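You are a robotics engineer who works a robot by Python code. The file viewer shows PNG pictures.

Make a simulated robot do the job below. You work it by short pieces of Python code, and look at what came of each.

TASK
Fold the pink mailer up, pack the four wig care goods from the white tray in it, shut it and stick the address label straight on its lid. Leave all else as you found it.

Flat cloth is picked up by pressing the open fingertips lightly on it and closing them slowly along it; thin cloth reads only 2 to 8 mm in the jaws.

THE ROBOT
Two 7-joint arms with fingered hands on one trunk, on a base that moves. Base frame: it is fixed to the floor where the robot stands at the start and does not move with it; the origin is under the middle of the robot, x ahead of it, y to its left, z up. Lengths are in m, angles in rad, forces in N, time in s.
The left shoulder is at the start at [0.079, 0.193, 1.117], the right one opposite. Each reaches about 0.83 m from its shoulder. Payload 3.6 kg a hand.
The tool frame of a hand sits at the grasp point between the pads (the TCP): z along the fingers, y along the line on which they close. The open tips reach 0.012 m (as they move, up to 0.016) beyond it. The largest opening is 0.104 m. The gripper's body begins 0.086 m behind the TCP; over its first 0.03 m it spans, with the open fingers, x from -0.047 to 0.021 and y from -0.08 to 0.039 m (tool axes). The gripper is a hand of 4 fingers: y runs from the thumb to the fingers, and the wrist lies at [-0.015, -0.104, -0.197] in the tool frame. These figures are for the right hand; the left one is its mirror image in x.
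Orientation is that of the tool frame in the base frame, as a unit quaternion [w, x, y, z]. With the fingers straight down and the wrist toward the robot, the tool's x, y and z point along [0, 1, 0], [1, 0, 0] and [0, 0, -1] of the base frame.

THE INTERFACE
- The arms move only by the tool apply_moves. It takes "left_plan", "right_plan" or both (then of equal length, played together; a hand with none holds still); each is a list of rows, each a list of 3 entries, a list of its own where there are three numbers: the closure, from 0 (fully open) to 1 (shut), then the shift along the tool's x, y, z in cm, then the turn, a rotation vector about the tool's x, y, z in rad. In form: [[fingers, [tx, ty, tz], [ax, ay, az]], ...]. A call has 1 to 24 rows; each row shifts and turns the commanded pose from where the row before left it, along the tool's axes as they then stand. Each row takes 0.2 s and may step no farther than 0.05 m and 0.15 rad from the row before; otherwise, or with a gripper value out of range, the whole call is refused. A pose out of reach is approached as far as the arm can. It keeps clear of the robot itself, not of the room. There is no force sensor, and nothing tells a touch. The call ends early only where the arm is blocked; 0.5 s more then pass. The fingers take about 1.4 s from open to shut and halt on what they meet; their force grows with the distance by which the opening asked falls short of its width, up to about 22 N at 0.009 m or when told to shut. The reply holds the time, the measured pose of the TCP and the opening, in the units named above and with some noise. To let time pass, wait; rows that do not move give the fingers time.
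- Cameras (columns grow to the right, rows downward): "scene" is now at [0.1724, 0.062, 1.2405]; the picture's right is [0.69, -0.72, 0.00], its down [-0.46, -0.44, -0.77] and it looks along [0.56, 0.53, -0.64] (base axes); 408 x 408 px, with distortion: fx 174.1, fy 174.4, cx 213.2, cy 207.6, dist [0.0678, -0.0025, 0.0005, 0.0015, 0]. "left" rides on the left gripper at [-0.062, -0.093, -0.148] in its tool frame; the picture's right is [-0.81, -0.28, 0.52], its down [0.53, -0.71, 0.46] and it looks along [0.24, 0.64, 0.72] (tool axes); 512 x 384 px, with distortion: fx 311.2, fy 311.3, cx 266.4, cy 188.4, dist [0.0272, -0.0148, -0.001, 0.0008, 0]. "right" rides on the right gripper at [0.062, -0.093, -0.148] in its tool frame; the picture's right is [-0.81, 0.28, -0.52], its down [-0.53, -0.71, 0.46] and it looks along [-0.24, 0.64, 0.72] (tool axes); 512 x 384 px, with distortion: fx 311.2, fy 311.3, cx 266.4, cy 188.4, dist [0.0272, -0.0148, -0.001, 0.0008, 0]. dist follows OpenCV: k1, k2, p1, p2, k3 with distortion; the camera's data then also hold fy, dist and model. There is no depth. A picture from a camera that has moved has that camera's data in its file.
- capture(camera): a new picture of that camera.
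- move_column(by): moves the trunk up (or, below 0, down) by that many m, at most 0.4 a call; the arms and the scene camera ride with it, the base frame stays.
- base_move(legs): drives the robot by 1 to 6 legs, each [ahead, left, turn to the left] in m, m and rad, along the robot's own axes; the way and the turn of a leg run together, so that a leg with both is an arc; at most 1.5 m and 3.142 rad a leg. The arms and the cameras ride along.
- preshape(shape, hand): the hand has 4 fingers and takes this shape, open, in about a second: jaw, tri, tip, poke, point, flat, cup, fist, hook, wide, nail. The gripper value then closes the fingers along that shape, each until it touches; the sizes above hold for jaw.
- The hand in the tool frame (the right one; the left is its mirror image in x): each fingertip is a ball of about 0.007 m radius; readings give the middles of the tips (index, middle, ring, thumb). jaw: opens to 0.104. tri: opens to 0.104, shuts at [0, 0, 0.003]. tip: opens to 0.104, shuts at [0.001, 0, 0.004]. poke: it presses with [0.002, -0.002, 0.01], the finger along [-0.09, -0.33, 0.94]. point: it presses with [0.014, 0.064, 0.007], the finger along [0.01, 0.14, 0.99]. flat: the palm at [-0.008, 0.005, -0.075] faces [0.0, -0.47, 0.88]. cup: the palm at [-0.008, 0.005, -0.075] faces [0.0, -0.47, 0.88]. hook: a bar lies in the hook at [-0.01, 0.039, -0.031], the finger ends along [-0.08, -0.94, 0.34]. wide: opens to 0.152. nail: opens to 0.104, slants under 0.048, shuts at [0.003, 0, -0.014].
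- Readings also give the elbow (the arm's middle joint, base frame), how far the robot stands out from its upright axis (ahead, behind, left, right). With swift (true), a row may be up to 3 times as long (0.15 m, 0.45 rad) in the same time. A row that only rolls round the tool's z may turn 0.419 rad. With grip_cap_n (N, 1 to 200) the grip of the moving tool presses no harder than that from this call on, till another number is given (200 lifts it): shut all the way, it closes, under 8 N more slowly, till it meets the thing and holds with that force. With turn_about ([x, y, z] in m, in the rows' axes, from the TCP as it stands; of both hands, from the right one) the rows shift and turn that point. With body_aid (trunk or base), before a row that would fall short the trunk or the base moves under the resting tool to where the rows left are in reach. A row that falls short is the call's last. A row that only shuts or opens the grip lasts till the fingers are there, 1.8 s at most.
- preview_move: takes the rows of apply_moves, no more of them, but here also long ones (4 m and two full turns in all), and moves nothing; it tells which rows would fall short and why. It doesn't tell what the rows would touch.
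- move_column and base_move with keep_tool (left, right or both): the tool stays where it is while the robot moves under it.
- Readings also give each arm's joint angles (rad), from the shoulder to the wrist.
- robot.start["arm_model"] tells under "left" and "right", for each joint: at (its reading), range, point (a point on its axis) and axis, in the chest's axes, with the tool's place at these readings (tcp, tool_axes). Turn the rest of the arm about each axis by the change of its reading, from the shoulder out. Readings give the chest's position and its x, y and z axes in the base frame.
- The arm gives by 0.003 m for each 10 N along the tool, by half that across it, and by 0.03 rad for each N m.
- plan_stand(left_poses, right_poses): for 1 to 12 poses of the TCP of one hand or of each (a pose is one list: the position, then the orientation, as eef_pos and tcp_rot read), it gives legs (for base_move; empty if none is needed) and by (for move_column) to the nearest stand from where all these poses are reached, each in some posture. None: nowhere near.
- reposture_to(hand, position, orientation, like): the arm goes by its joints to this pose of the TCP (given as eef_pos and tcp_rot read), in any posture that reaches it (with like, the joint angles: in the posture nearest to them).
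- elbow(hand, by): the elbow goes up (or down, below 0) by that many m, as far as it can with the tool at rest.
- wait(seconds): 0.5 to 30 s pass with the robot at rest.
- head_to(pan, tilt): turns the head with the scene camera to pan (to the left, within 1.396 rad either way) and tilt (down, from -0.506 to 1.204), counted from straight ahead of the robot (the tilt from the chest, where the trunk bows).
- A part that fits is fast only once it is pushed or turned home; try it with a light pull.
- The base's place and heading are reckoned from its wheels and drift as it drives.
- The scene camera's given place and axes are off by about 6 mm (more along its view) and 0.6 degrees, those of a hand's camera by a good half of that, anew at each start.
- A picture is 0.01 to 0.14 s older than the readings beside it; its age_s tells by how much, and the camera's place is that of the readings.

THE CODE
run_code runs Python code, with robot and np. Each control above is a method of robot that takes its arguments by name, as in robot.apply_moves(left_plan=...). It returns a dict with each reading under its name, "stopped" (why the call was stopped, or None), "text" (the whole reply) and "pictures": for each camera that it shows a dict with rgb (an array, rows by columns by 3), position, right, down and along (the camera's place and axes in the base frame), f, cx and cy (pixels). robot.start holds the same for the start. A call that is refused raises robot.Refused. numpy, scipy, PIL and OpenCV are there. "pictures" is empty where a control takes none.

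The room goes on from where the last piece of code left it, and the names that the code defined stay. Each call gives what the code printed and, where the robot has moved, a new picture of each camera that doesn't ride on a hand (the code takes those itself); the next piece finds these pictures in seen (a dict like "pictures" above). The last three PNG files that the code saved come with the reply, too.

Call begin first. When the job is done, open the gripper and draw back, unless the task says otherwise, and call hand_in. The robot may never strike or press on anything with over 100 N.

Request:
begin()

```text
The code runs in /workdir/runs/start0.
clock: 0.0
left_eef_pos: [0.3652, 0.3942, 1.0596]
left_tcp_rot: [-0.001, 0.707, 0.707, 0.0]
left_width: 0.1036
left_shape: jaw
left_fingertips: [[-0.0059, 0.0576, 0.0029], [0.0117, 0.0589, 0.004], [0.0286, 0.0601, 0.0005], [-0.0002, -0.0594, 0.0021]]
left_joint angles: [0.44, 1.26, 0.923, 2.236, 1.477, -1.819, 0.421]
left_elbow: [0.0877, 0.496, 1.0402]
right_eef_pos: [0.3565, 0.005, 1.0932]
right_tcp_rot: [0.0, 0.708, 0.707, 0.0]
right_width: 0.1034
right_shape: jaw
right_fingertips: [[0.0054, 0.0578, 0.0028], [-0.0115, 0.0592, 0.0038], [-0.0281, 0.0586, 0.0001], [0.0, -0.059, 0.0015]]
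right_joint angles: [2.443, 0.326, -1.143, 2.276, -1.611, 2.011, -1.267]
right_elbow: [0.3624, -0.2691, 1.2255]
trunk travel left (down, up): [-0.35, 0.186]
robot x, y, heading: [-0.0003, -0.0029, 0.0]
stands out: [0.441, 0.273, 0.565, 0.34]
chest position: [0.0618, 0.0003, 1.129]
chest axes: [[0.8513, 0.0, -0.5246], [0.0, 1.0, 0.0], [0.5246, 0.0, 0.8513]]
head pan, tilt: [0.763, 0.691]
at 0 s; pictures: scene
```

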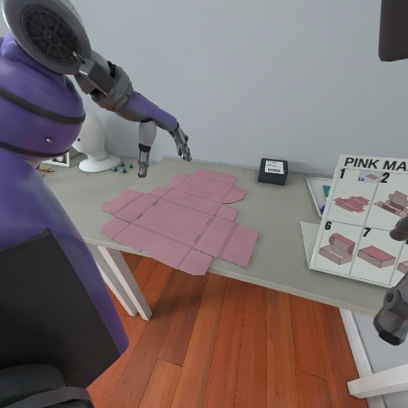

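```python
import numpy as np, cv2
from PIL import Image
print(robot.start.keys())
for k,v in robot.start.items():
    if k not in ('pictures','text'): print(k, v)
print({k:(v if k!='rgb' else v.shape) for k,v in robot.start['pictures']['scene'].items()})
def save(p,name,scale=2):
    im=Image.fromarray(p['rgb']); im=im.resize((im.width*scale,im.height*scale),Image.LANCZOS); im.save(name)
for c in ['scene','left','right']:
    r=robot.capture(camera=c)
    p=r['pictures'][c]
    print({k:(v if k!='rgb' else v.shape) for k,v in p.items()})
    save(p,c+'.png',3 if c=='scene' else 2)
```

```text
dict_keys(['stopped', 'text', 'clock', 'left_eef_pos', 'left_tcp_rot', 'left_width', 'left_shape', 'left_fingertips', 'left_joint angles', 'left_elbow', 'right_eef_pos', 'right_tcp_rot', 'right_width', 'right_shape', 'right_fingertips', 'right_joint angles', 'right_elbow', 'trunk travel left (down, up)', 'robot x, y, heading', 'stands out', 'chest position', 'chest axes', 'head pan, tilt', 'pictures', 'arm_model'])
stopped None
clock 0.0
left_eef_pos [0.3652, 0.3942, 1.0596]
left_tcp_rot [-0.001, 0.707, 0.707, 0.0]
left_width 0.1036
left_shape jaw
left_fingertips [[-0.0059, 0.0576, 0.0029], [0.0117, 0.0589, 0.004], [0.0286, 0.0601, 0.0005], [-0.0002, -0.0594, 0.0021]]
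left_joint angles [0.44, 1.26, 0.923, 2.236, 1.477, -1.819, 0.421]
left_elbow [0.0877, 0.496, 1.0402]
right_eef_pos [0.3565, 0.005, 1.0932]
right_tcp_rot [0.0, 0.708, 0.707, 0.0]
right_width 0.1034
right_shape jaw
right_fingertips [[0.0054, 0.0578, 0.0028], [-0.0115, 0.0592, 0.0038], [-0.0281, 0.0586, 0.0001], [0.0, -0.059, 0.0015]]
right_joint angles [2.443, 0.326, -1.143, 2.276, -1.611, 2.011, -1.267]
right_elbow [0.3624, -0.2691, 1.2255]
trunk travel left (down, up) [-0.35, 0.186]
robot x, y, heading [-0.0003, -0.0029, 0.0]
stands out [0.441, 0.273, 0.565, 0.34]
chest position [0.0618, 0.0003, 1.129]
chest axes [[0.8513, 0.0, -0.5246], [0.0, 1.0, 0.0], [0.5246, 0.0, 0.8513]]
head pan, tilt [0.763, 0.691]
arm_model {'left': {'at': [0.4393, 1.25943, 0.92398, 2.23646, 1.47725, -1.81811, 0.42045], 'range': [[-1.15192, 2.96706], [-0.40143, 2.56563], [-2.56563, 2.56563], [0.03491, 2.51327], [-2.86234, 2.86234], [-2.00713, 2.00713], [-3.00197, 3.00197]], 'point': [[0.02, 0.1246, 0.0], [0.02, 0.1926, 0.0], [0.0322, 0.2817, -0.026], [0.0671, 0.4967, -0.059], [0.0828, 0.4865, 0.0358], [0.1013, 0.409, 0.2147], [0.1526, 0.409, 0.1947]], 'axis': [[0.0, -1.0, 0.0], [0.9051, 0.0, 0.4253], [-0.1303, -0.9519, 0.2773], [0.9662, -0.1847, -0.1799], [-0.0945, 0.3957, -0.9135], [-0.1486, -0.9129, -0.38], [-0.9313, 0.0, 0.3642]], 'slides': [False, False, False, False, False, False, False], 'tcp': [0.2937, 0.394, 0.1016], 'tool_axes': [[0.0, 1.0, 0.0], [0.8514, 0.0001, 0.5246], [0.5246, 0.0, -0.8514]]}, 'right': {'at': [2.44346, 0.32655, -1.14354, 2.27573, -1.61076, 2.00992, -1.26728], 'range': [[-1.15192, 2.96706], [-0.40143, 2.56563], [-2.56563, 2.56563], [0.03491, 2.51327], [-2.86234, 2.86234], [-2.00713, 2.00713], [-3.00197, 3.00197]], 'point': [[0.02, -0.1246, 0.0], [0.02, -0.1926, 0.0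], [0.077, -0.2226, 0.0679], [0.2062, -0.2676, 0.2407], [0.1718, -0.1787, 0.2571], [0.0752, -0.0094, 0.2381], [0.1264, -0.0095, 0.2181]], 'axis': [[0.0, -1.0, 0.0], [0.7661, 0.0, -0.6428], [0.6088, -0.3208, 0.7256], [-0.7826, -0.3924, 0.4832], [-0.4933, 0.8645, -0.0969], [-0.348, -0.2982, -0.8888], [0.9313, -0.0013, -0.3642]], 'slides': [False, False, False, False, False, False, False], 'tcp': [0.2676, 0.0053, 0.125], 'tool_axes': [[0.0014, 1.0, 0.0002], [0.8514, -0.0013, 0.5246], [0.5246, -0.0006, -0.8514]]}}
{'position': array([0.1724, 0.062 , 1.2405]), 'right': array([ 0.6906, -0.7232,  0.    ]), 'down': array([-0.4614, -0.4406, -0.77  ]), 'along': array([ 0.5569,  0.5318, -0.638 ]), 'f': 174.1, 'cx': 213.2, 'cy': 207.6, 'fy': 174.4, 'dist': array([ 0.0678, -0.0025,  0.0005,  0.0015,  0.    ]), 'model': 'radial', 'age_s': 0.024, 'rgb': (408, 408, 3)}
{'position': array([0.1724, 0.062 , 1.2405]), 'right': array([ 0.6906, -0.7232,  0.    ]), 'down': array([-0.4614, -0.4406, -0.77  ]), 'along': array([ 0.5569,  0.5318, -0.638 ]), 'f': 174.1, 'cx': 213.2, 'cy': 207.6, 'fy': 174.4, 'dist': array([ 0.0678, -0.0025,  0.0005,  0.0015,  0.    ]), 'model': 'radial', 'age_s': 0.024, 'rgb': (408, 408, 3)}
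{'position': array([0.2703, 0.3318, 1.2075]), 'right': array([-0.2769, -0.8095, -0.5176]), 'down': array([-0.7131,  0.5342, -0.4539]), 'along': array([ 0.644 ,  0.2434, -0.7252]), 'f': 311.2, 'cx': 266.4, 'cy': 188.4, 'fy': 311.3, 'dist': array([ 0.0272, -0.0148, -0.001 ,  0.0008,  0.    ]), 'model': 'radial', 'age_s': 0.029, 'rgb': (384, 512, 3)}
{'position': array([0.2629, 0.0672, 1.2406]), 'right': array([ 0.2731, -0.8104,  0.5183]), 'down': array([-0.7146, -0.5316, -0.4548]), 'along': array([ 0.6441, -0.2462, -0.7243]), 'f': 311.2, 'cx': 266.4, 'cy': 188.4, 'fy': 311.3, 'dist': array([ 0.0272, -0.0148, -0.001 ,  0.0008,  0.    ]), 'model': 'radial', 'age_s': 0.034, 'rgb': (384, 512, 3)}
at 0 s; pictures: scene.png, left.png, right.png
```

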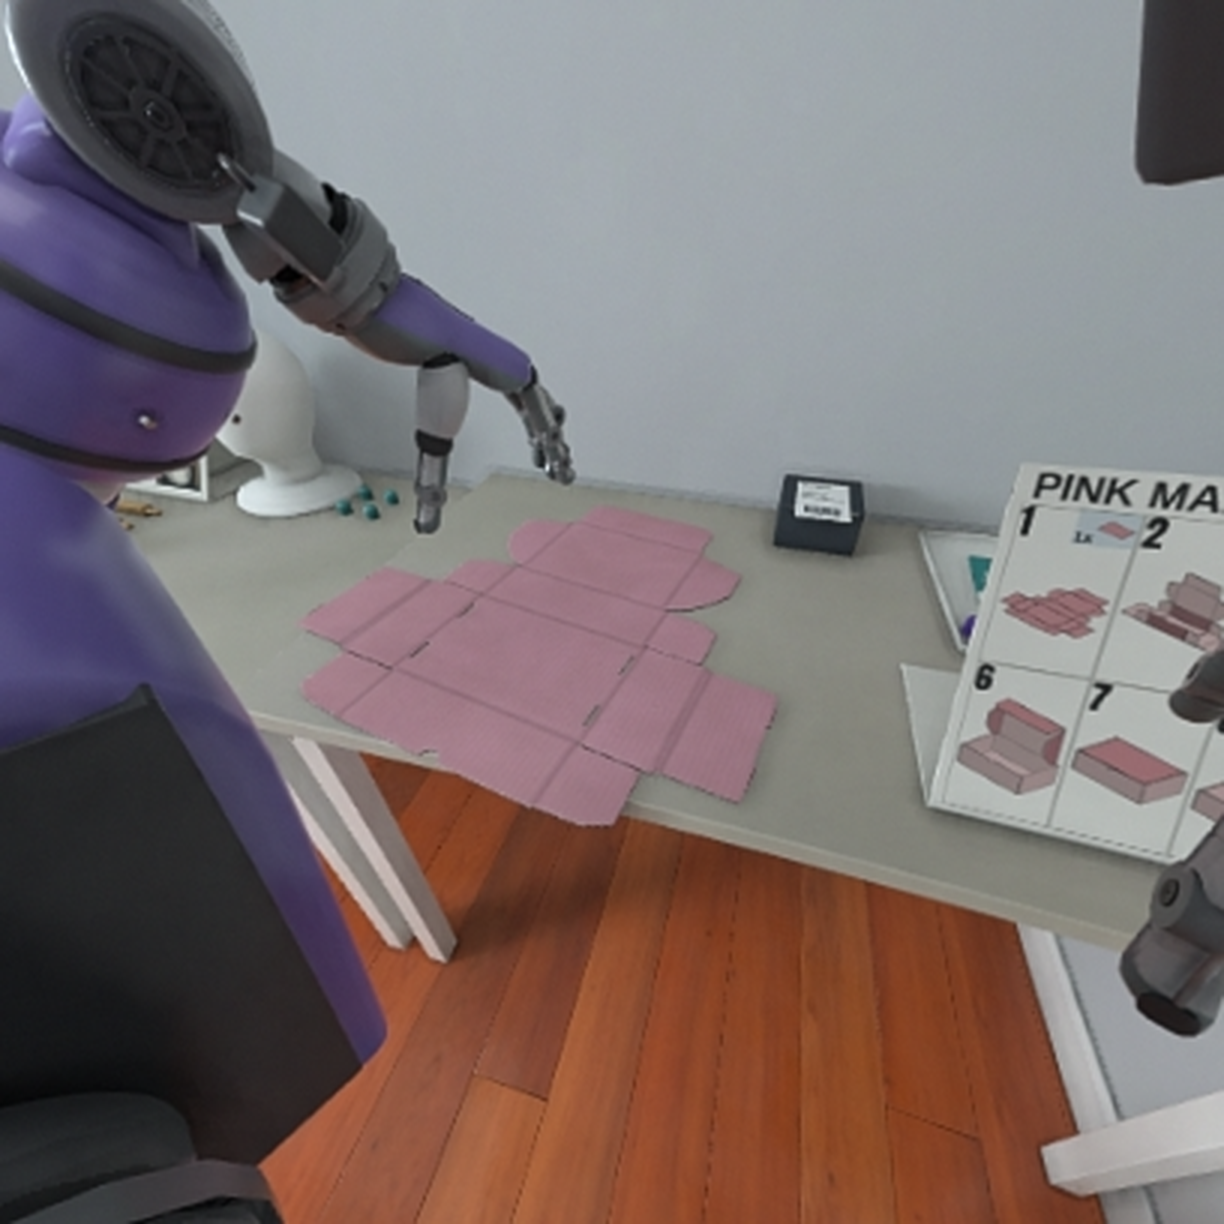

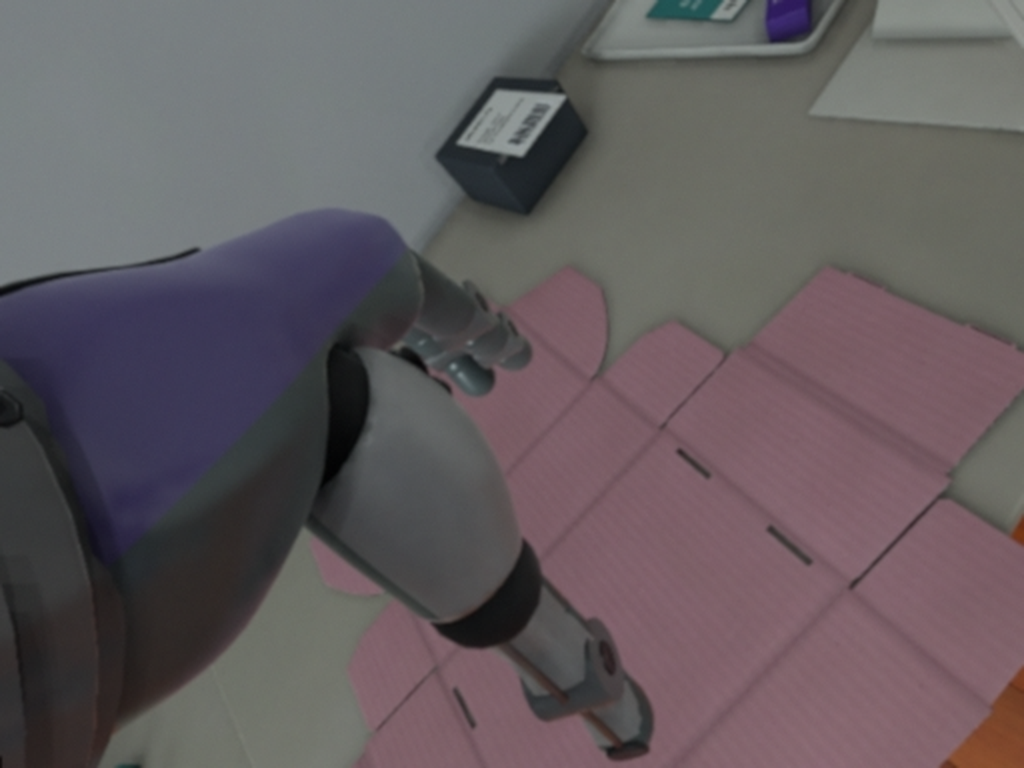

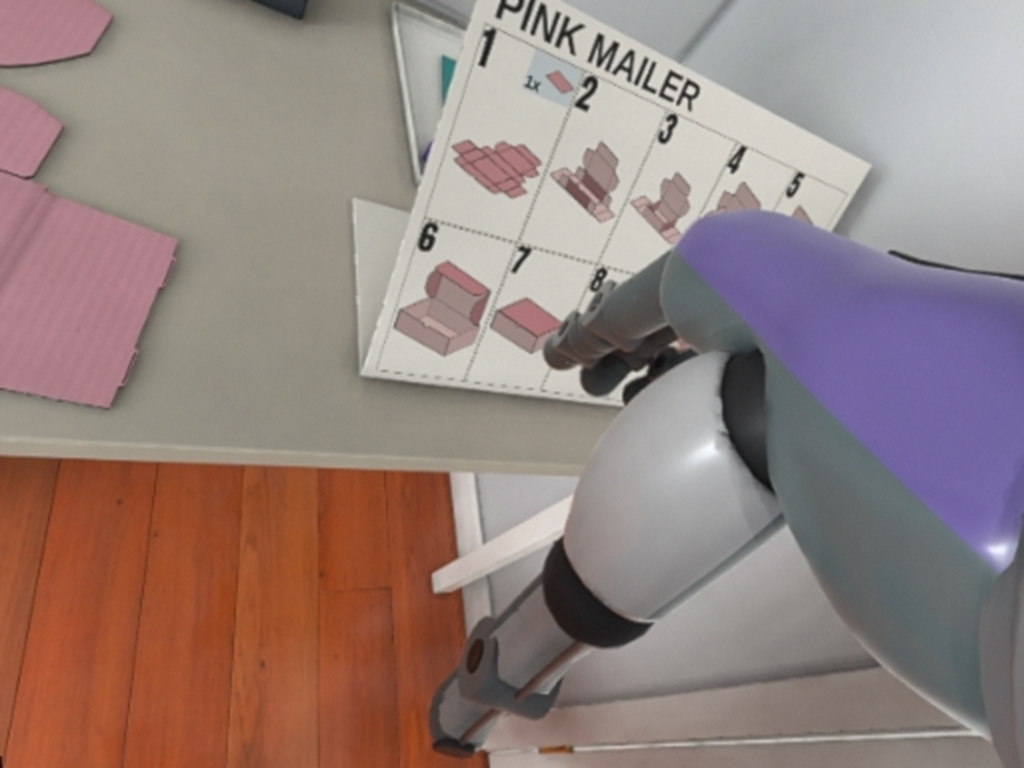

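```python
from scipy.spatial.transform import Rotation as Rot
import pickle, time
def q2R(q): return Rot.from_quat([q[1],q[2],q[3],q[0]]).as_matrix()
def R2q(R):
    q=Rot.from_matrix(R).as_quat(); return [q[3],q[0],q[1],q[2]]
def K_of(p): return np.array([[p['f'],0,p['cx']],[0,p['fy'],p['cy']],[0,0,1.]])
def ray(p,uv):
    uv=np.array(uv,float).reshape(-1,1,2)
    n=cv2.undistortPoints(uv,K_of(p),np.array(p['dist'])).reshape(-1,2)
    d=n[:,0:1]*p['right']+n[:,1:2]*p['down']+p['along']
    return d/np.linalg.norm(d,axis=1,keepdims=True)
def onz(p,uv,z):
    d=ray(p,uv); t=(z-p['position'][2])/d[:,2]
    return p['position']+d*t[:,None]
def proj(p,X):
    X=np.array(X,float).reshape(-1,3)-p['position']
    C=np.stack([X@p['right'],X@p['down'],X@p['along']],1)
    uv,_=cv2.projectPoints(C,np.zeros(3),np.zeros(3),K_of(p),np.array(p['dist']))
    return uv.reshape(-1,2)
def tri(obs):
    A=np.zeros((3,3));b=np.zeros(3)
    for p,uv in obs:
        d=ray(p,uv)[0]; M=np.eye(3)-np.outer(d,d); A+=M; b+=M@p['position']
    X=np.linalg.solve(A,b)
    return X,[np.round(proj(p,X)[0]-np.array(uv),1) for p,uv in obs]
def cap(c): return robot.capture(camera=c)['pictures'][c]
P={}
r=robot.head_to(pan=0.0,tilt=0.5); print(r['text'])
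P['s0']=cap('scene'); save(P['s0'],'a.png',3)
r=robot.head_to(pan=-0.5,tilt=0.6)
P['s1']=cap('scene'); save(P['s1'],'b.png',3)
r=robot.head_to(pan=0.4,tilt=0.6)
P['s2']=cap('scene'); save(P['s2'],'c.png',3)
```

```text
clock: 1.1
left_eef_pos: [0.3652, 0.3942, 1.0596]
left_tcp_rot: [-0.001, 0.707, 0.707, 0.0]
left_width: 0.1036
left_shape: jaw
left_fingertips: [[-0.0059, 0.0576, 0.0029], [0.0117, 0.0589, 0.004], [0.0286, 0.0601, 0.0005], [-0.0002, -0.0594, 0.0021]]
left_joint angles: [0.44, 1.26, 0.923, 2.236, 1.477, -1.819, 0.421]
left_elbow: [0.0877, 0.496, 1.0402]
right_eef_pos: [0.3565, 0.005, 1.0932]
right_tcp_rot: [0.0, 0.708, 0.707, 0.0]
right_width: 0.1034
right_shape: jaw
right_fingertips: [[0.0054, 0.0578, 0.0028], [-0.0115, 0.0592, 0.0038], [-0.0281, 0.0586, 0.0001], [0.0, -0.059, 0.0015]]
right_joint angles: [2.443, 0.326, -1.143, 2.276, -1.611, 2.011, -1.267]
right_elbow: [0.3624, -0.2691, 1.2255]
trunk travel left (down, up): [-0.35, 0.186]
robot x, y, heading: [-0.0003, -0.0029, 0.0]
stands out: [0.441, 0.273, 0.565, 0.34]
chest position: [0.0618, 0.0003, 1.129]
chest axes: [[0.8513, 0.0, -0.5246], [0.0, 1.0, 0.0], [0.5246, 0.0, 0.8513]]
head pan, tilt: [0.675, 0.67]
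cut short: leg 1
at 3 s; pictures: scene, a.png, b.png, c.png
```

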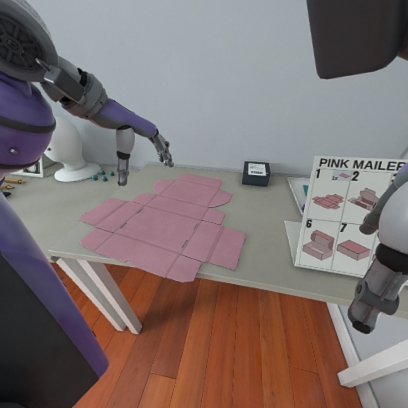

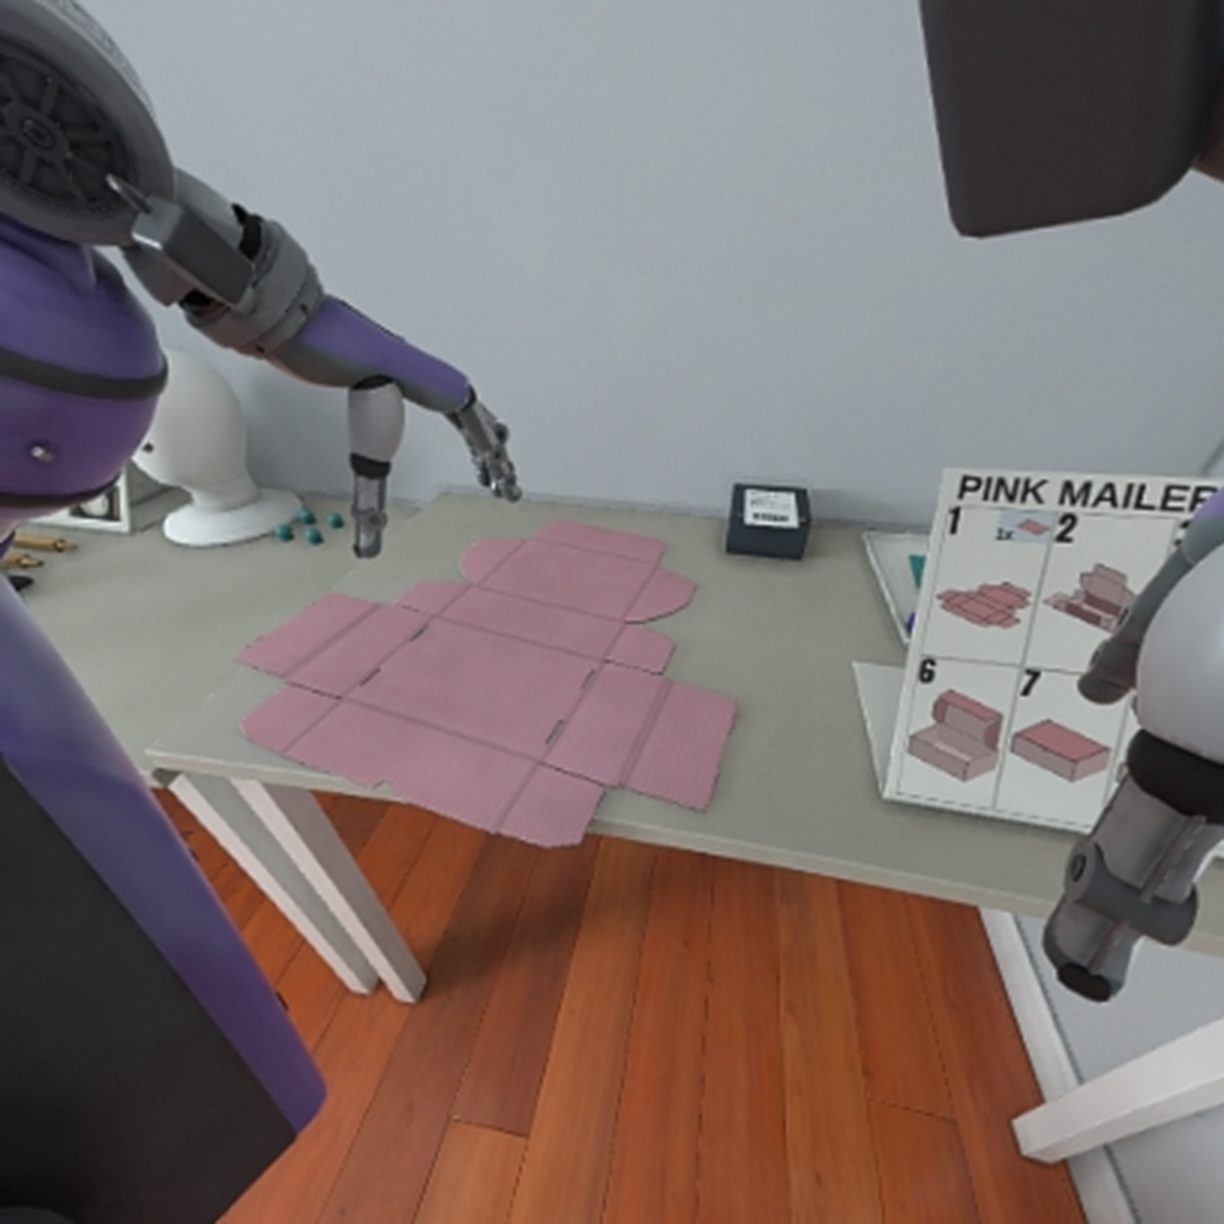

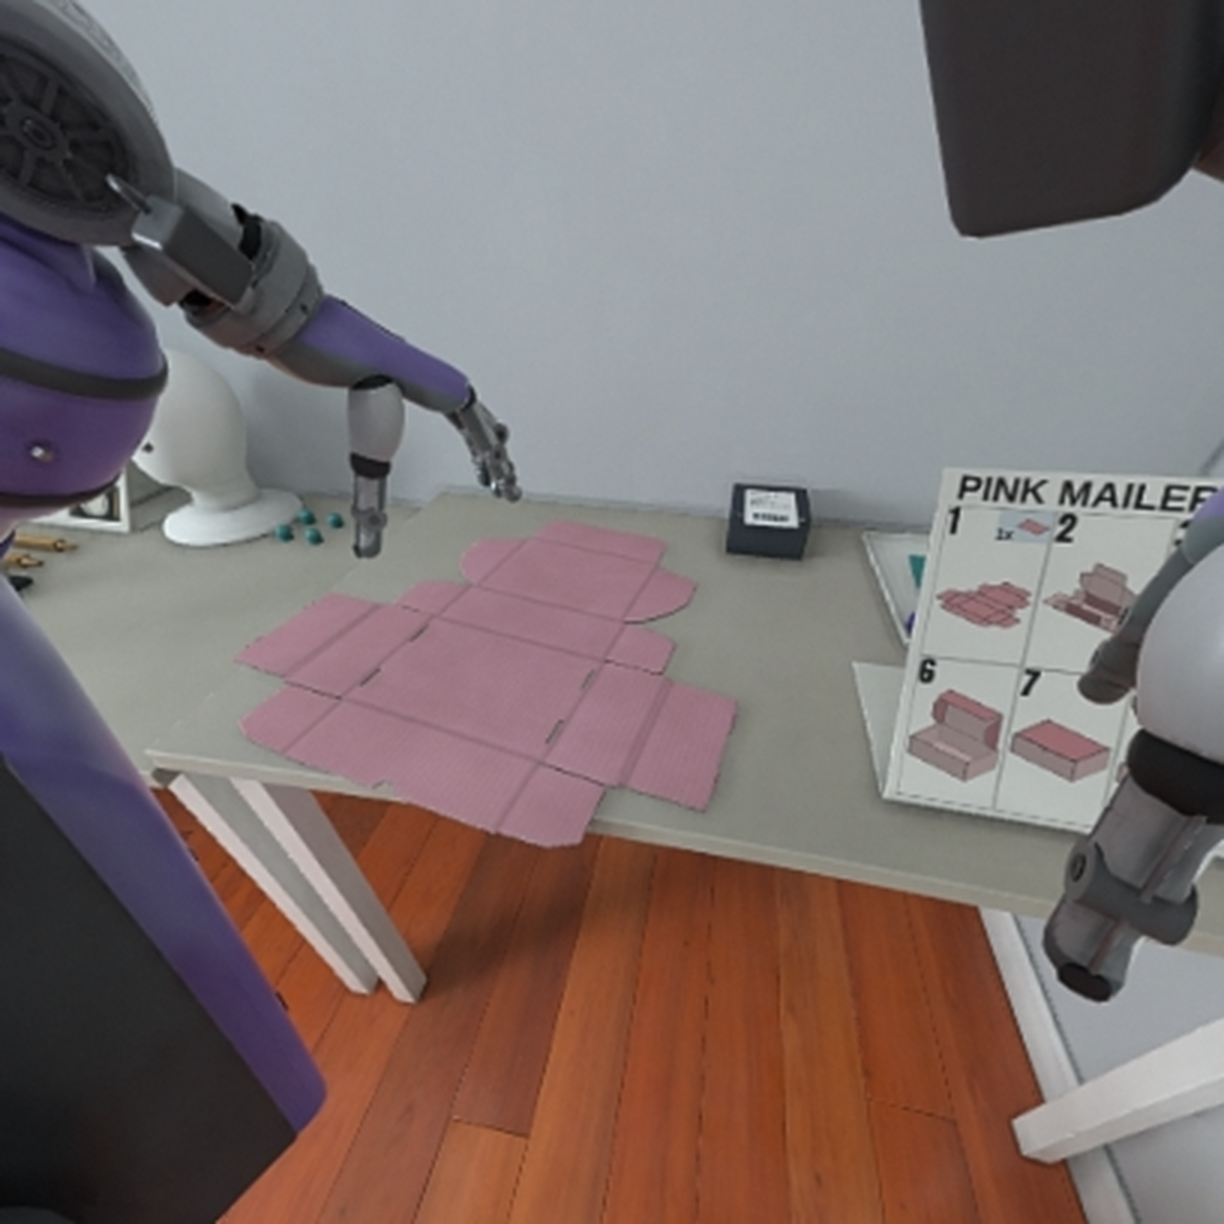

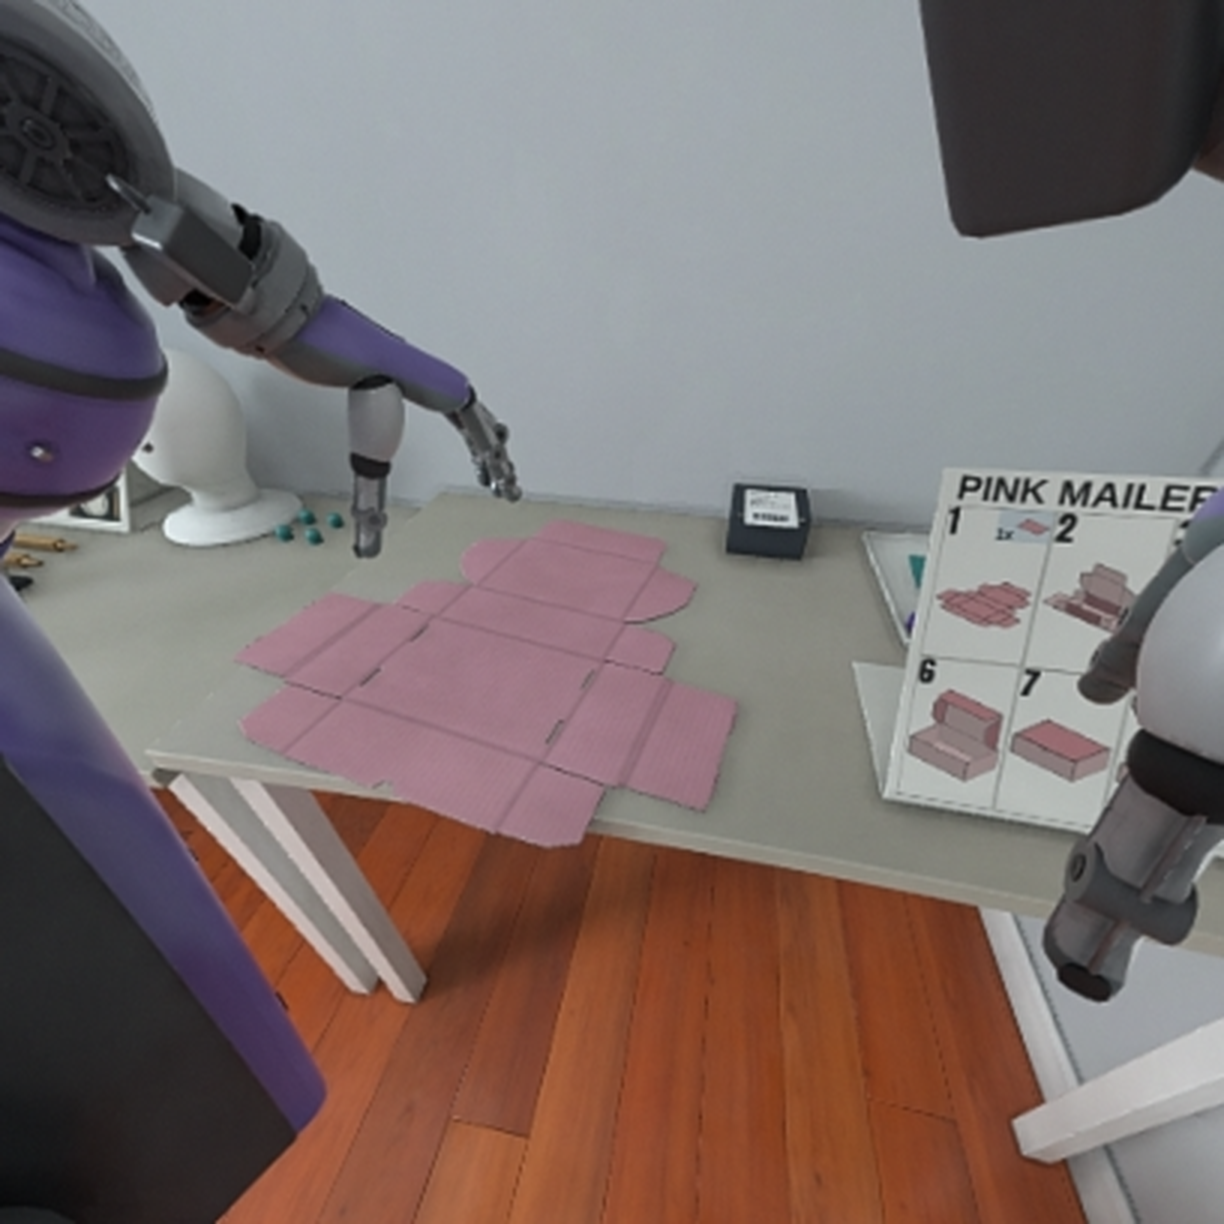

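```python
S0=robot.start['pictures']['scene']
P['l0']=cap('left'); P['r0']=cap('right')
def U(u,v,s): return ((u+0.5)/s-0.5,(v+0.5)/s-0.5)
print(tri([(S0,U(778,693,3)),(P['l0'],U(829,267,2)),(P['r0'],U(178,240,2))]))
print(tri([(S0,U(738,802,3)),(P['r0'],U(108,408,2))]))
print(tri([(S0,U(740,574,3)),(P['l0'],U(569,266,2)),(P['r0'],U(112,15,2))]))
print(tri([(S0,U(581,744,3)),(P['l0'],U(851,586,2))]))
print('card tl',tri([(S0,U(1022,464,3)),(P['r0'],U(478,0,2))]))
print('card bl',tri([(S0,U(928,806,3)),(P['r0'],U(362,376,2))]))
print('card foot',tri([(S0,U(900,663,3)),(P['r0'],U(352,198,2)),(P['l0'],U(810,114,2))]))
```

```text
(array([0.56480683, 0.22566135, 0.80686519]), [array([0.2, 1.3]), array([-1.7, -3.5]), array([-3.1, -0.1])])
(array([0.4340944 , 0.1825236 , 0.79638353]), [array([1. , 0.7]), array([-2.5, -1.2])])
(array([0.72858741, 0.39256969, 0.80586887]), [array([0.1, 1.1]), array([-1.4, -2.5]), array([-2.3, -0.6])])
(array([0.36678081, 0.33478611, 0.80884129]), [array([-1. ,  0.5]), array([-0.8, -3.1])])
card tl (array([0.51912915, 0.10496164, 1.11916125]), [array([1.8, 0.4]), array([-2.6, -2.2])])
card bl (array([0.56125259, 0.05780525, 0.78715246]), [array([0.9, 0.4]), array([-1.3, -0.6])])
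card foot (array([0.7112197 , 0.15208419, 0.80324816]), [array([0.4, 0.7]), array([-1.8,  0.5]), array([-1.2, -2.2])])
at 3 s; pictures: none, as the robot has not moved
```

```python
def ortho(p,z,x0,x1,y0,y1,res=0.001,grid=0.05,T=None):
    # image: up = +x, left=+y ; T: optional 4x4 frame
    xs=np.arange(x1,x0,-res); ys=np.arange(y1,y0,-res)
    XX,YY=np.meshgrid(xs,ys,indexing='ij')
    X=np.stack([XX.ravel(),YY.ravel(),np.full(XX.size,z)],1)
    if T is not None: X=X@T[:3,:3].T+T[:3,3]
    D=X-p['position']; C=np.stack([D@p['right'],D@p['down'],D@p['along']],1)
    a=C[:,0]/np.maximum(C[:,2],1e-6); b=C[:,1]/np.maximum(C[:,2],1e-6)
    k1,k2,p1,p2,k3=p['dist']; r2=a*a+b*b; f=1+k1*r2+k2*r2*r2
    u=p['f']*(a*f+2*p1*a*b+p2*(r2+2*a*a))+p['cx']; v=p['fy']*(b*f+p1*(r2+2*b*b)+2*p2*a*b)+p['cy']
    bad=(C[:,2]<0.01)|(r2>3.5); u[bad]=-10; v[bad]=-10
    im=cv2.remap(p['rgb'],u.reshape(XX.shape).astype(np.float32),v.reshape(XX.shape).astype(np.float32),cv2.INTER_CUBIC)
    im=im.copy()
    if grid:
        ov=im.copy()
        for x in np.arange(np.ceil(x0/grid)*grid,x1,grid):
            r=int(round((x1-x)/res)); cv2.line(ov,(0,r),(im.shape[1],r),(255,255,0),1)
        for y in np.arange(np.ceil(y0/grid)*grid,y1,grid):
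            c=int(round((y1-y)/res)); cv2.line(ov,(c,0),(c,im.shape[0]),(255,255,0),1)
        im=cv2.addWeighted(ov,0.35,im,0.65,0)
        for x in np.arange(np.ceil(x0/grid)*grid,x1,grid):
            r=int(round((x1-x)/res)); cv2.putText(im,'%.2f'%x,(2,r-2),0,0.4,(0,255,255),1)
        for y in np.arange(np.ceil(y0/grid)*grid,y1,grid):
            c=int(round((y1-y)/res)); cv2.putText(im,'%.2f'%y,(c+2,12),0,0.4,(0,255,255),1)
    return im
Image.fromarray(ortho(P['s0'],0.803,0.0,1.2,-0.2,1.1,0.001,0.1)).save('a.png')
```

```text
at 3 s; pictures: a.png
```

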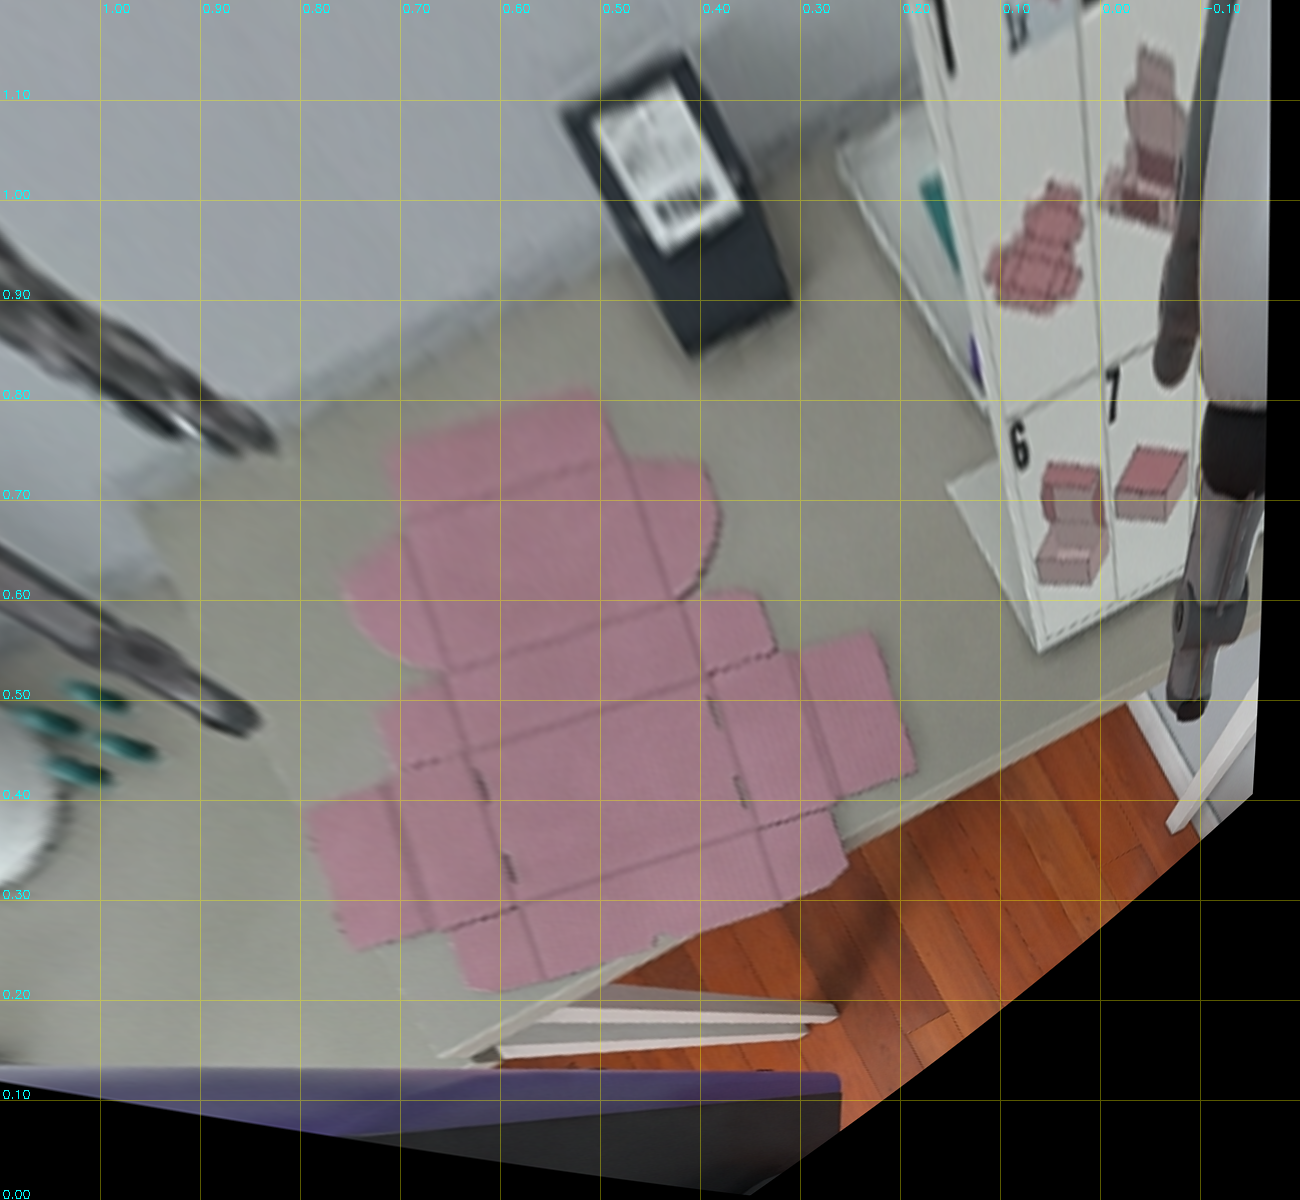

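```python
ST={}
def upd(r):
    for k,v in r.items():
        if k not in('pictures',): ST[k]=v
    return r
upd(robot.wait(seconds=0.5))
GR={'left':0.0,'right':0.0}
def pose(h): return np.array(ST[h+'_eef_pos']),q2R(ST[h+'_tcp_rot'])
CMD={h:pose(h) for h in('left','right')}
def sync(h=None):
    for k in ([h] if h else ['left','right']): CMD[k]=pose(k)
def Rz(a): return Rot.from_euler('z',a,degrees=True).as_matrix()
def Ry(a): return Rot.from_euler('y',a,degrees=True).as_matrix()
def Rx(a): return Rot.from_euler('x',a,degrees=True).as_matrix()
RD=np.array([[0,1,0],[1,0,0],[0,0,-1.]]).T
def interp(a,b,n):
    (p0,R0),(p1,R1)=a,b
    rv=Rot.from_matrix(R0.T@R1).as_rotvec()
    return [(p0+(p1-p0)*i/n,R0@Rot.from_rotvec(rv*i/n).as_matrix()) for i in range(1,n+1)]
def nsteps(a,b,ds,da):
    return max(1,int(np.ceil(max(np.linalg.norm(b[0]-a[0])/ds,Rot.from_matrix(a[1].T@b[1]).magnitude()/da)-1e-9)))
def rows_of(start,poses,g):
    rows=[];p,R=start
    for i,(p1,R1) in enumerate(poses):
        gi=g[i] if hasattr(g,'__len__') else g
        rows.append([float(gi),[float(x) for x in R.T@(p1-p)*100],[float(x) for x in Rot.from_matrix(R.T@R1).as_rotvec()]]); p,R=p1,R1
    return rows
def extra(r):
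    L=r['text'].split('\n')
    known=('clock','left_','right_','trunk travel','robot x','stands out','chest','head pan')
    return [l for l in L if not l.startswith(known)]
def play(paths,grips=None,**kw):
    # paths: dict hand->list of poses (equal length)
    grips=grips or {}
    n=len(next(iter(paths.values()))); i=0; r=None
    while i<n:
        a={}
        for h,ps in paths.items():
            g=grips.get(h,GR[h]); g=g[i:i+24] if hasattr(g,'__len__') else g
            a[h+'_plan']=rows_of(CMD[h],ps[i:i+24],g)
        r=upd(robot.apply_moves(**a,**kw))
        for h,ps in paths.items():
            CMD[h]=ps[min(i+24,n)-1]; GR[h]=a[h+'_plan'][-1][0]
        ex=extra(r)
        if r['stopped'] or ex:
            print('!!',r['stopped'],ex)
            for h in paths: print('  err',h,np.round(pose(h)[0]-CMD[h][0],4)); sync(h)
            return False
        i+=24
    return True
def mv(tg,ds=0.03,da=0.12,grips=None,**kw):
    # tg: dict hand-> list of waypoint poses (same count)
    paths={h:[] for h in tg}; cur={h:CMD[h] for h in tg}
    m=len(next(iter(tg.values())))
    for k in range(m):
        w={h:(np.array(tg[h][k][0],float),tg[h][k][1] if tg[h][k][1] is not None else cur[h][1]) for h in tg}
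        n=max(nsteps(cur[h],w[h],ds,da) for h in tg)
        for h in tg: paths[h]+=interp(cur[h],w[h],n); cur[h]=w[h]
    return play(paths,grips,**kw)
def go(h,p,R=None,g=None,**kw):
    return mv({h:[(p,R)]},grips=({h:g} if g is not None else None),**kw)
def err(h):
    p,R=pose(h); return np.round((p-CMD[h][0])*1000,1), np.round(np.degrees(Rot.from_matrix(R@CMD[h][1].T).as_rotvec()),1)
def prev(h,ways):
    rows=rows_of(CMD[h],[(np.array(p,float),R) for p,R in ways],GR[h])
    r=robot.preview_move(**{h+'_plan':rows}); return r['text']
print(prev('right',[([0.30,-0.15,1.10],Rz(20)@RD)]))
print(go('right',[0.30,-0.15,1.10],Rz(10)@RD)); print(err('right'))
P['r1']=cap('right'); save(P['r1'],'a.png',2)
```

```text
right hand would fall short: row 1 (row 1: joint 4 at its end (1 is at the shoulder); short by 0.073 m and 0.157 rad; the last pose is in reach with the trunk moved by -0.05 m; with body_aid the robot looks for a place from which the rows are in reach)
right fingertips at the last pose, as now bent (base frame): [[0.351, -0.124, 1.098], [0.358, -0.14, 1.097], [0.364, -0.156, 1.101], [0.243, -0.17, 1.099]]
!! None ['right hand out of reach, approached as far as the arm can: row 4 (row 4: joint 4 at its end (1 is at the shoulder); short by 0.01 m and 0.017 rad)', "right joints allow a turn about the tool's z of: [4.887, -1.396]"]
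  err right [0.0216 0.0634 0.0006]
False
(array([0., 0., 0.]), array([0., 0., 0.]))
at 5 s; pictures: scene, a.png
```

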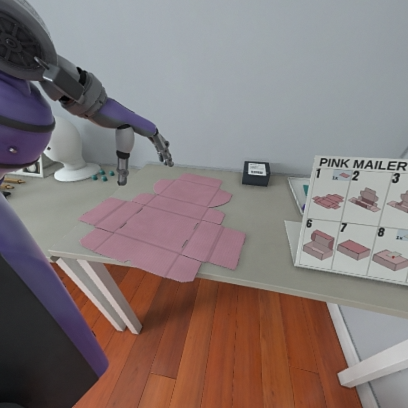

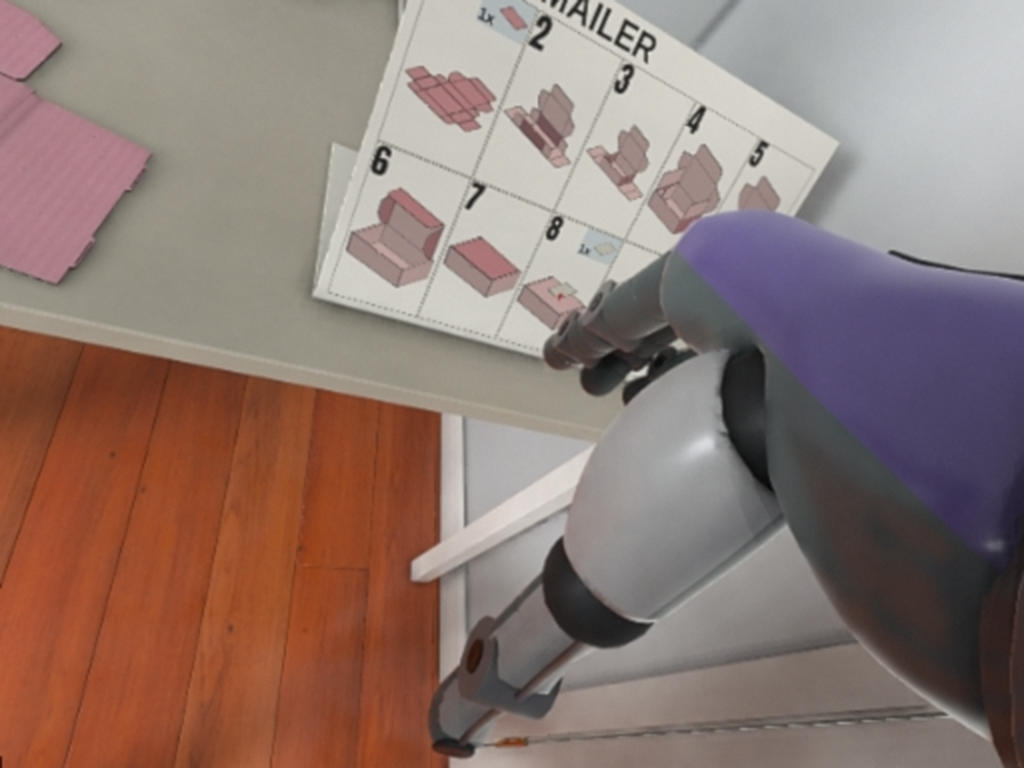

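```python
r=upd(robot.head_to(pan=0.0,tilt=0.5)); print(extra(r),ST['head pan, tilt'])
P['s3']=cap('scene'); save(P['s3'],'a.png',3)
r=upd(robot.head_to(pan=-0.9,tilt=0.6)); print(extra(r),ST['head pan, tilt'])
P['s4']=cap('scene'); save(P['s4'],'b.png',2)
r=upd(robot.head_to(pan=1.35,tilt=0.6)); print(extra(r),ST['head pan, tilt'])
P['s5']=cap('scene'); save(P['s5'],'c.png',2)
```

```text
['cut short: leg 1'] [0.382, 0.595]
['cut short: leg 1'] [0.354, 0.595]
[] [1.349, 0.599]
at 9 s; pictures: scene, a.png, b.png, c.png
```

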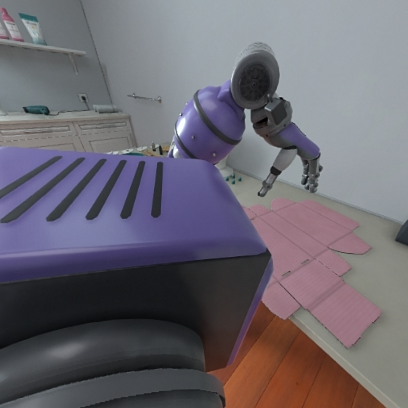

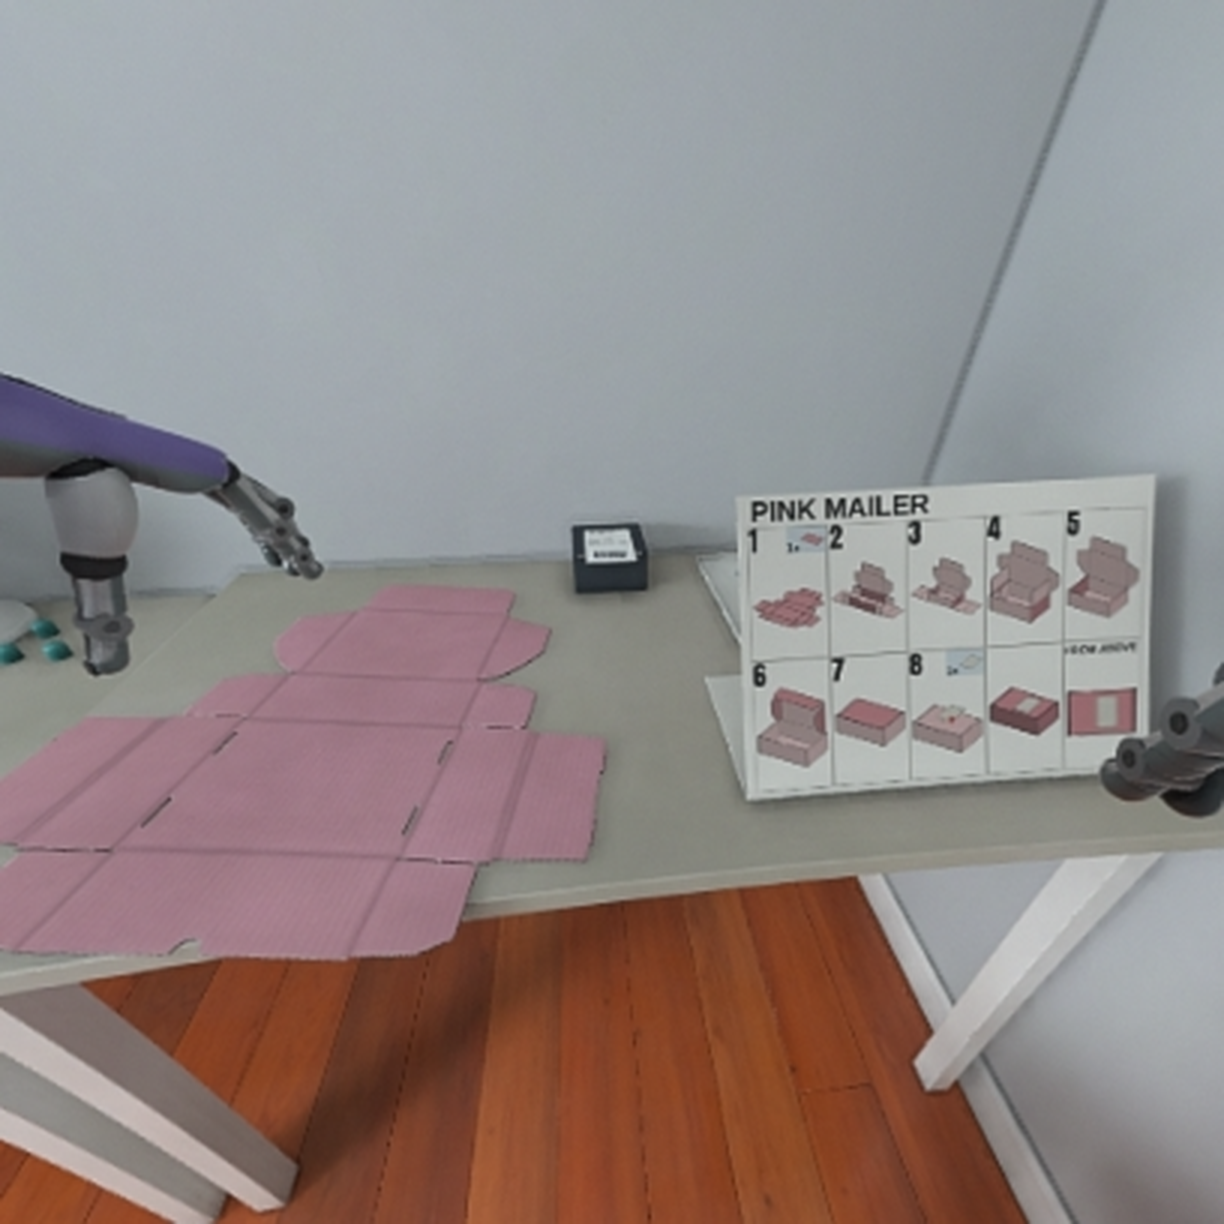

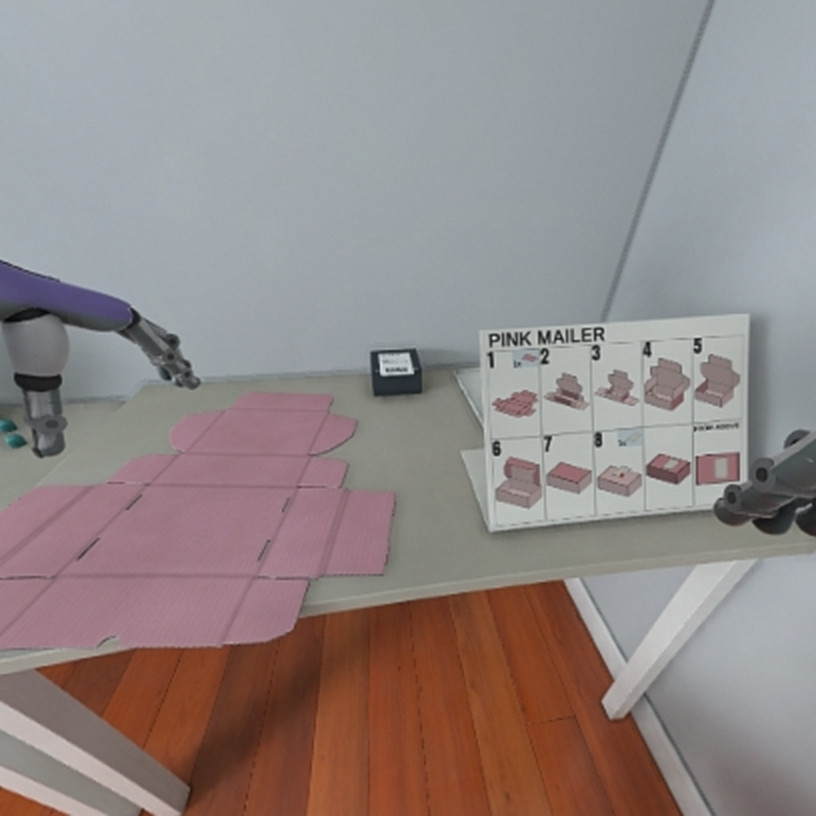

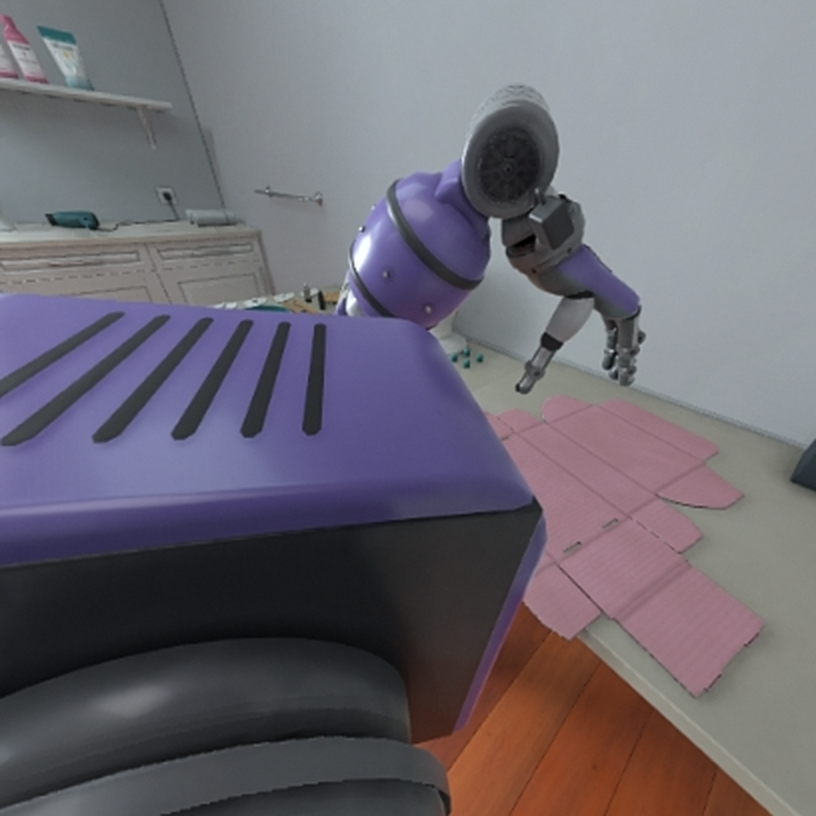

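```python
p=P['s3']
print('wall base',onz(p,[U(860,878,3),U(960,1090,3),U(1035,1220,3)],0.0))
print('table front',onz(p,[U(0,978,3),U(500,903,3),U(1200,832,3)],0.80))
print('table back',onz(p,[U(240,574,3),U(690,555,3)],0.80))
print('card',onz(p,[U(748,800,3),U(1100,775,3)],0.80))
AM=robot.start['arm_model']
def fk_chest(h,q,allj=False):
    m=AM[h]; R=np.eye(3); t=np.zeros(3); pts=[];axs=[]
    for i in range(7):
        a=np.array(m['axis'][i]);a=a/np.linalg.norm(a); c=np.array(m['point'][i])
        pts.append(R@c+t); axs.append(R@a)
        Ri=cv2.Rodrigues(a*(q[i]-m['at'][i]))[0]
        t=R@(c-Ri@c)+t; R=R@Ri
    Rt=R@np.array(m['tool_axes']).T; pt=R@np.array(m['tcp'])+t
    return (pt,Rt,np.array(pts),np.array(axs)) if allj else (pt,Rt)
def chest(): return np.array(ST['chest position']),np.array(ST['chest axes']).T
def fk(h,q,ch=None):
    c,Rc=ch or chest(); pt,Rt,pts,axs=fk_chest(h,q,True); return c+Rc@pt,Rc@Rt,pts@Rc.T+c,axs@Rc.T
for h in('left','right'):
    a=fk(h,ST[h+'_joint angles']); print(h,ST[h+'_joint angles'],a[0],pose(h)[0]); print(np.round(a[2],3)); print(ST[h+'_elbow'])
print(ST['chest position'],ST['chest axes'])
```

```text
wall base [[ 1.07833419 -0.18648202  0.        ]
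 [ 0.74061286 -0.35942364  0.        ]
 [ 0.62145885 -0.44251535  0.        ]]
table front [[ 0.20760275  0.54453225  0.8       ]
 [ 0.37403902  0.23542246  0.8       ]
 [ 0.68393216 -0.32225538  0.8       ]]
table back [[0.69305255 0.97512863 0.8       ]
 [1.05803584 0.28130094 0.8       ]]
card [[ 0.55356736  0.0619399   0.8       ]
 [ 0.72723734 -0.26233084  0.8       ]]
left [0.442, 1.262, 0.925, 2.236, 1.48, -1.819, 0.421] [0.36421207 0.39359097 1.05990979] [0.3652 0.3942 1.0596]
[[0.078 0.124 1.116]
 [0.078 0.192 1.116]
 [0.075 0.282 1.088]
 [0.087 0.497 1.042]
 [0.15  0.486 1.114]
 [0.26  0.409 1.257]
 [0.293 0.409 1.213]]
[0.0889, 0.4958, 1.0397]
right [2.58, 0.749, -1.101, 2.51, -1.382, 1.822, -1.473] [ 0.32065452 -0.08820524  1.09958105] [ 0.3218 -0.0871  1.1002]
[[ 0.078 -0.125  1.116]
 [ 0.078 -0.193  1.116]
 [ 0.14  -0.257  1.146]
 [ 0.293 -0.386  1.236]
 [ 0.283 -0.296  1.27 ]
 [ 0.219 -0.113  1.297]
 [ 0.252 -0.11   1.253]]
[0.2946, -0.3852, 1.237]
[0.0611, -0.0002, 1.1264] [[0.8508, 0.0, -0.5255], [0.0, 1.0, 0.0], [0.5255, 0.0, 0.8508]]
at 9 s; pictures: none, as the robot has not moved
```

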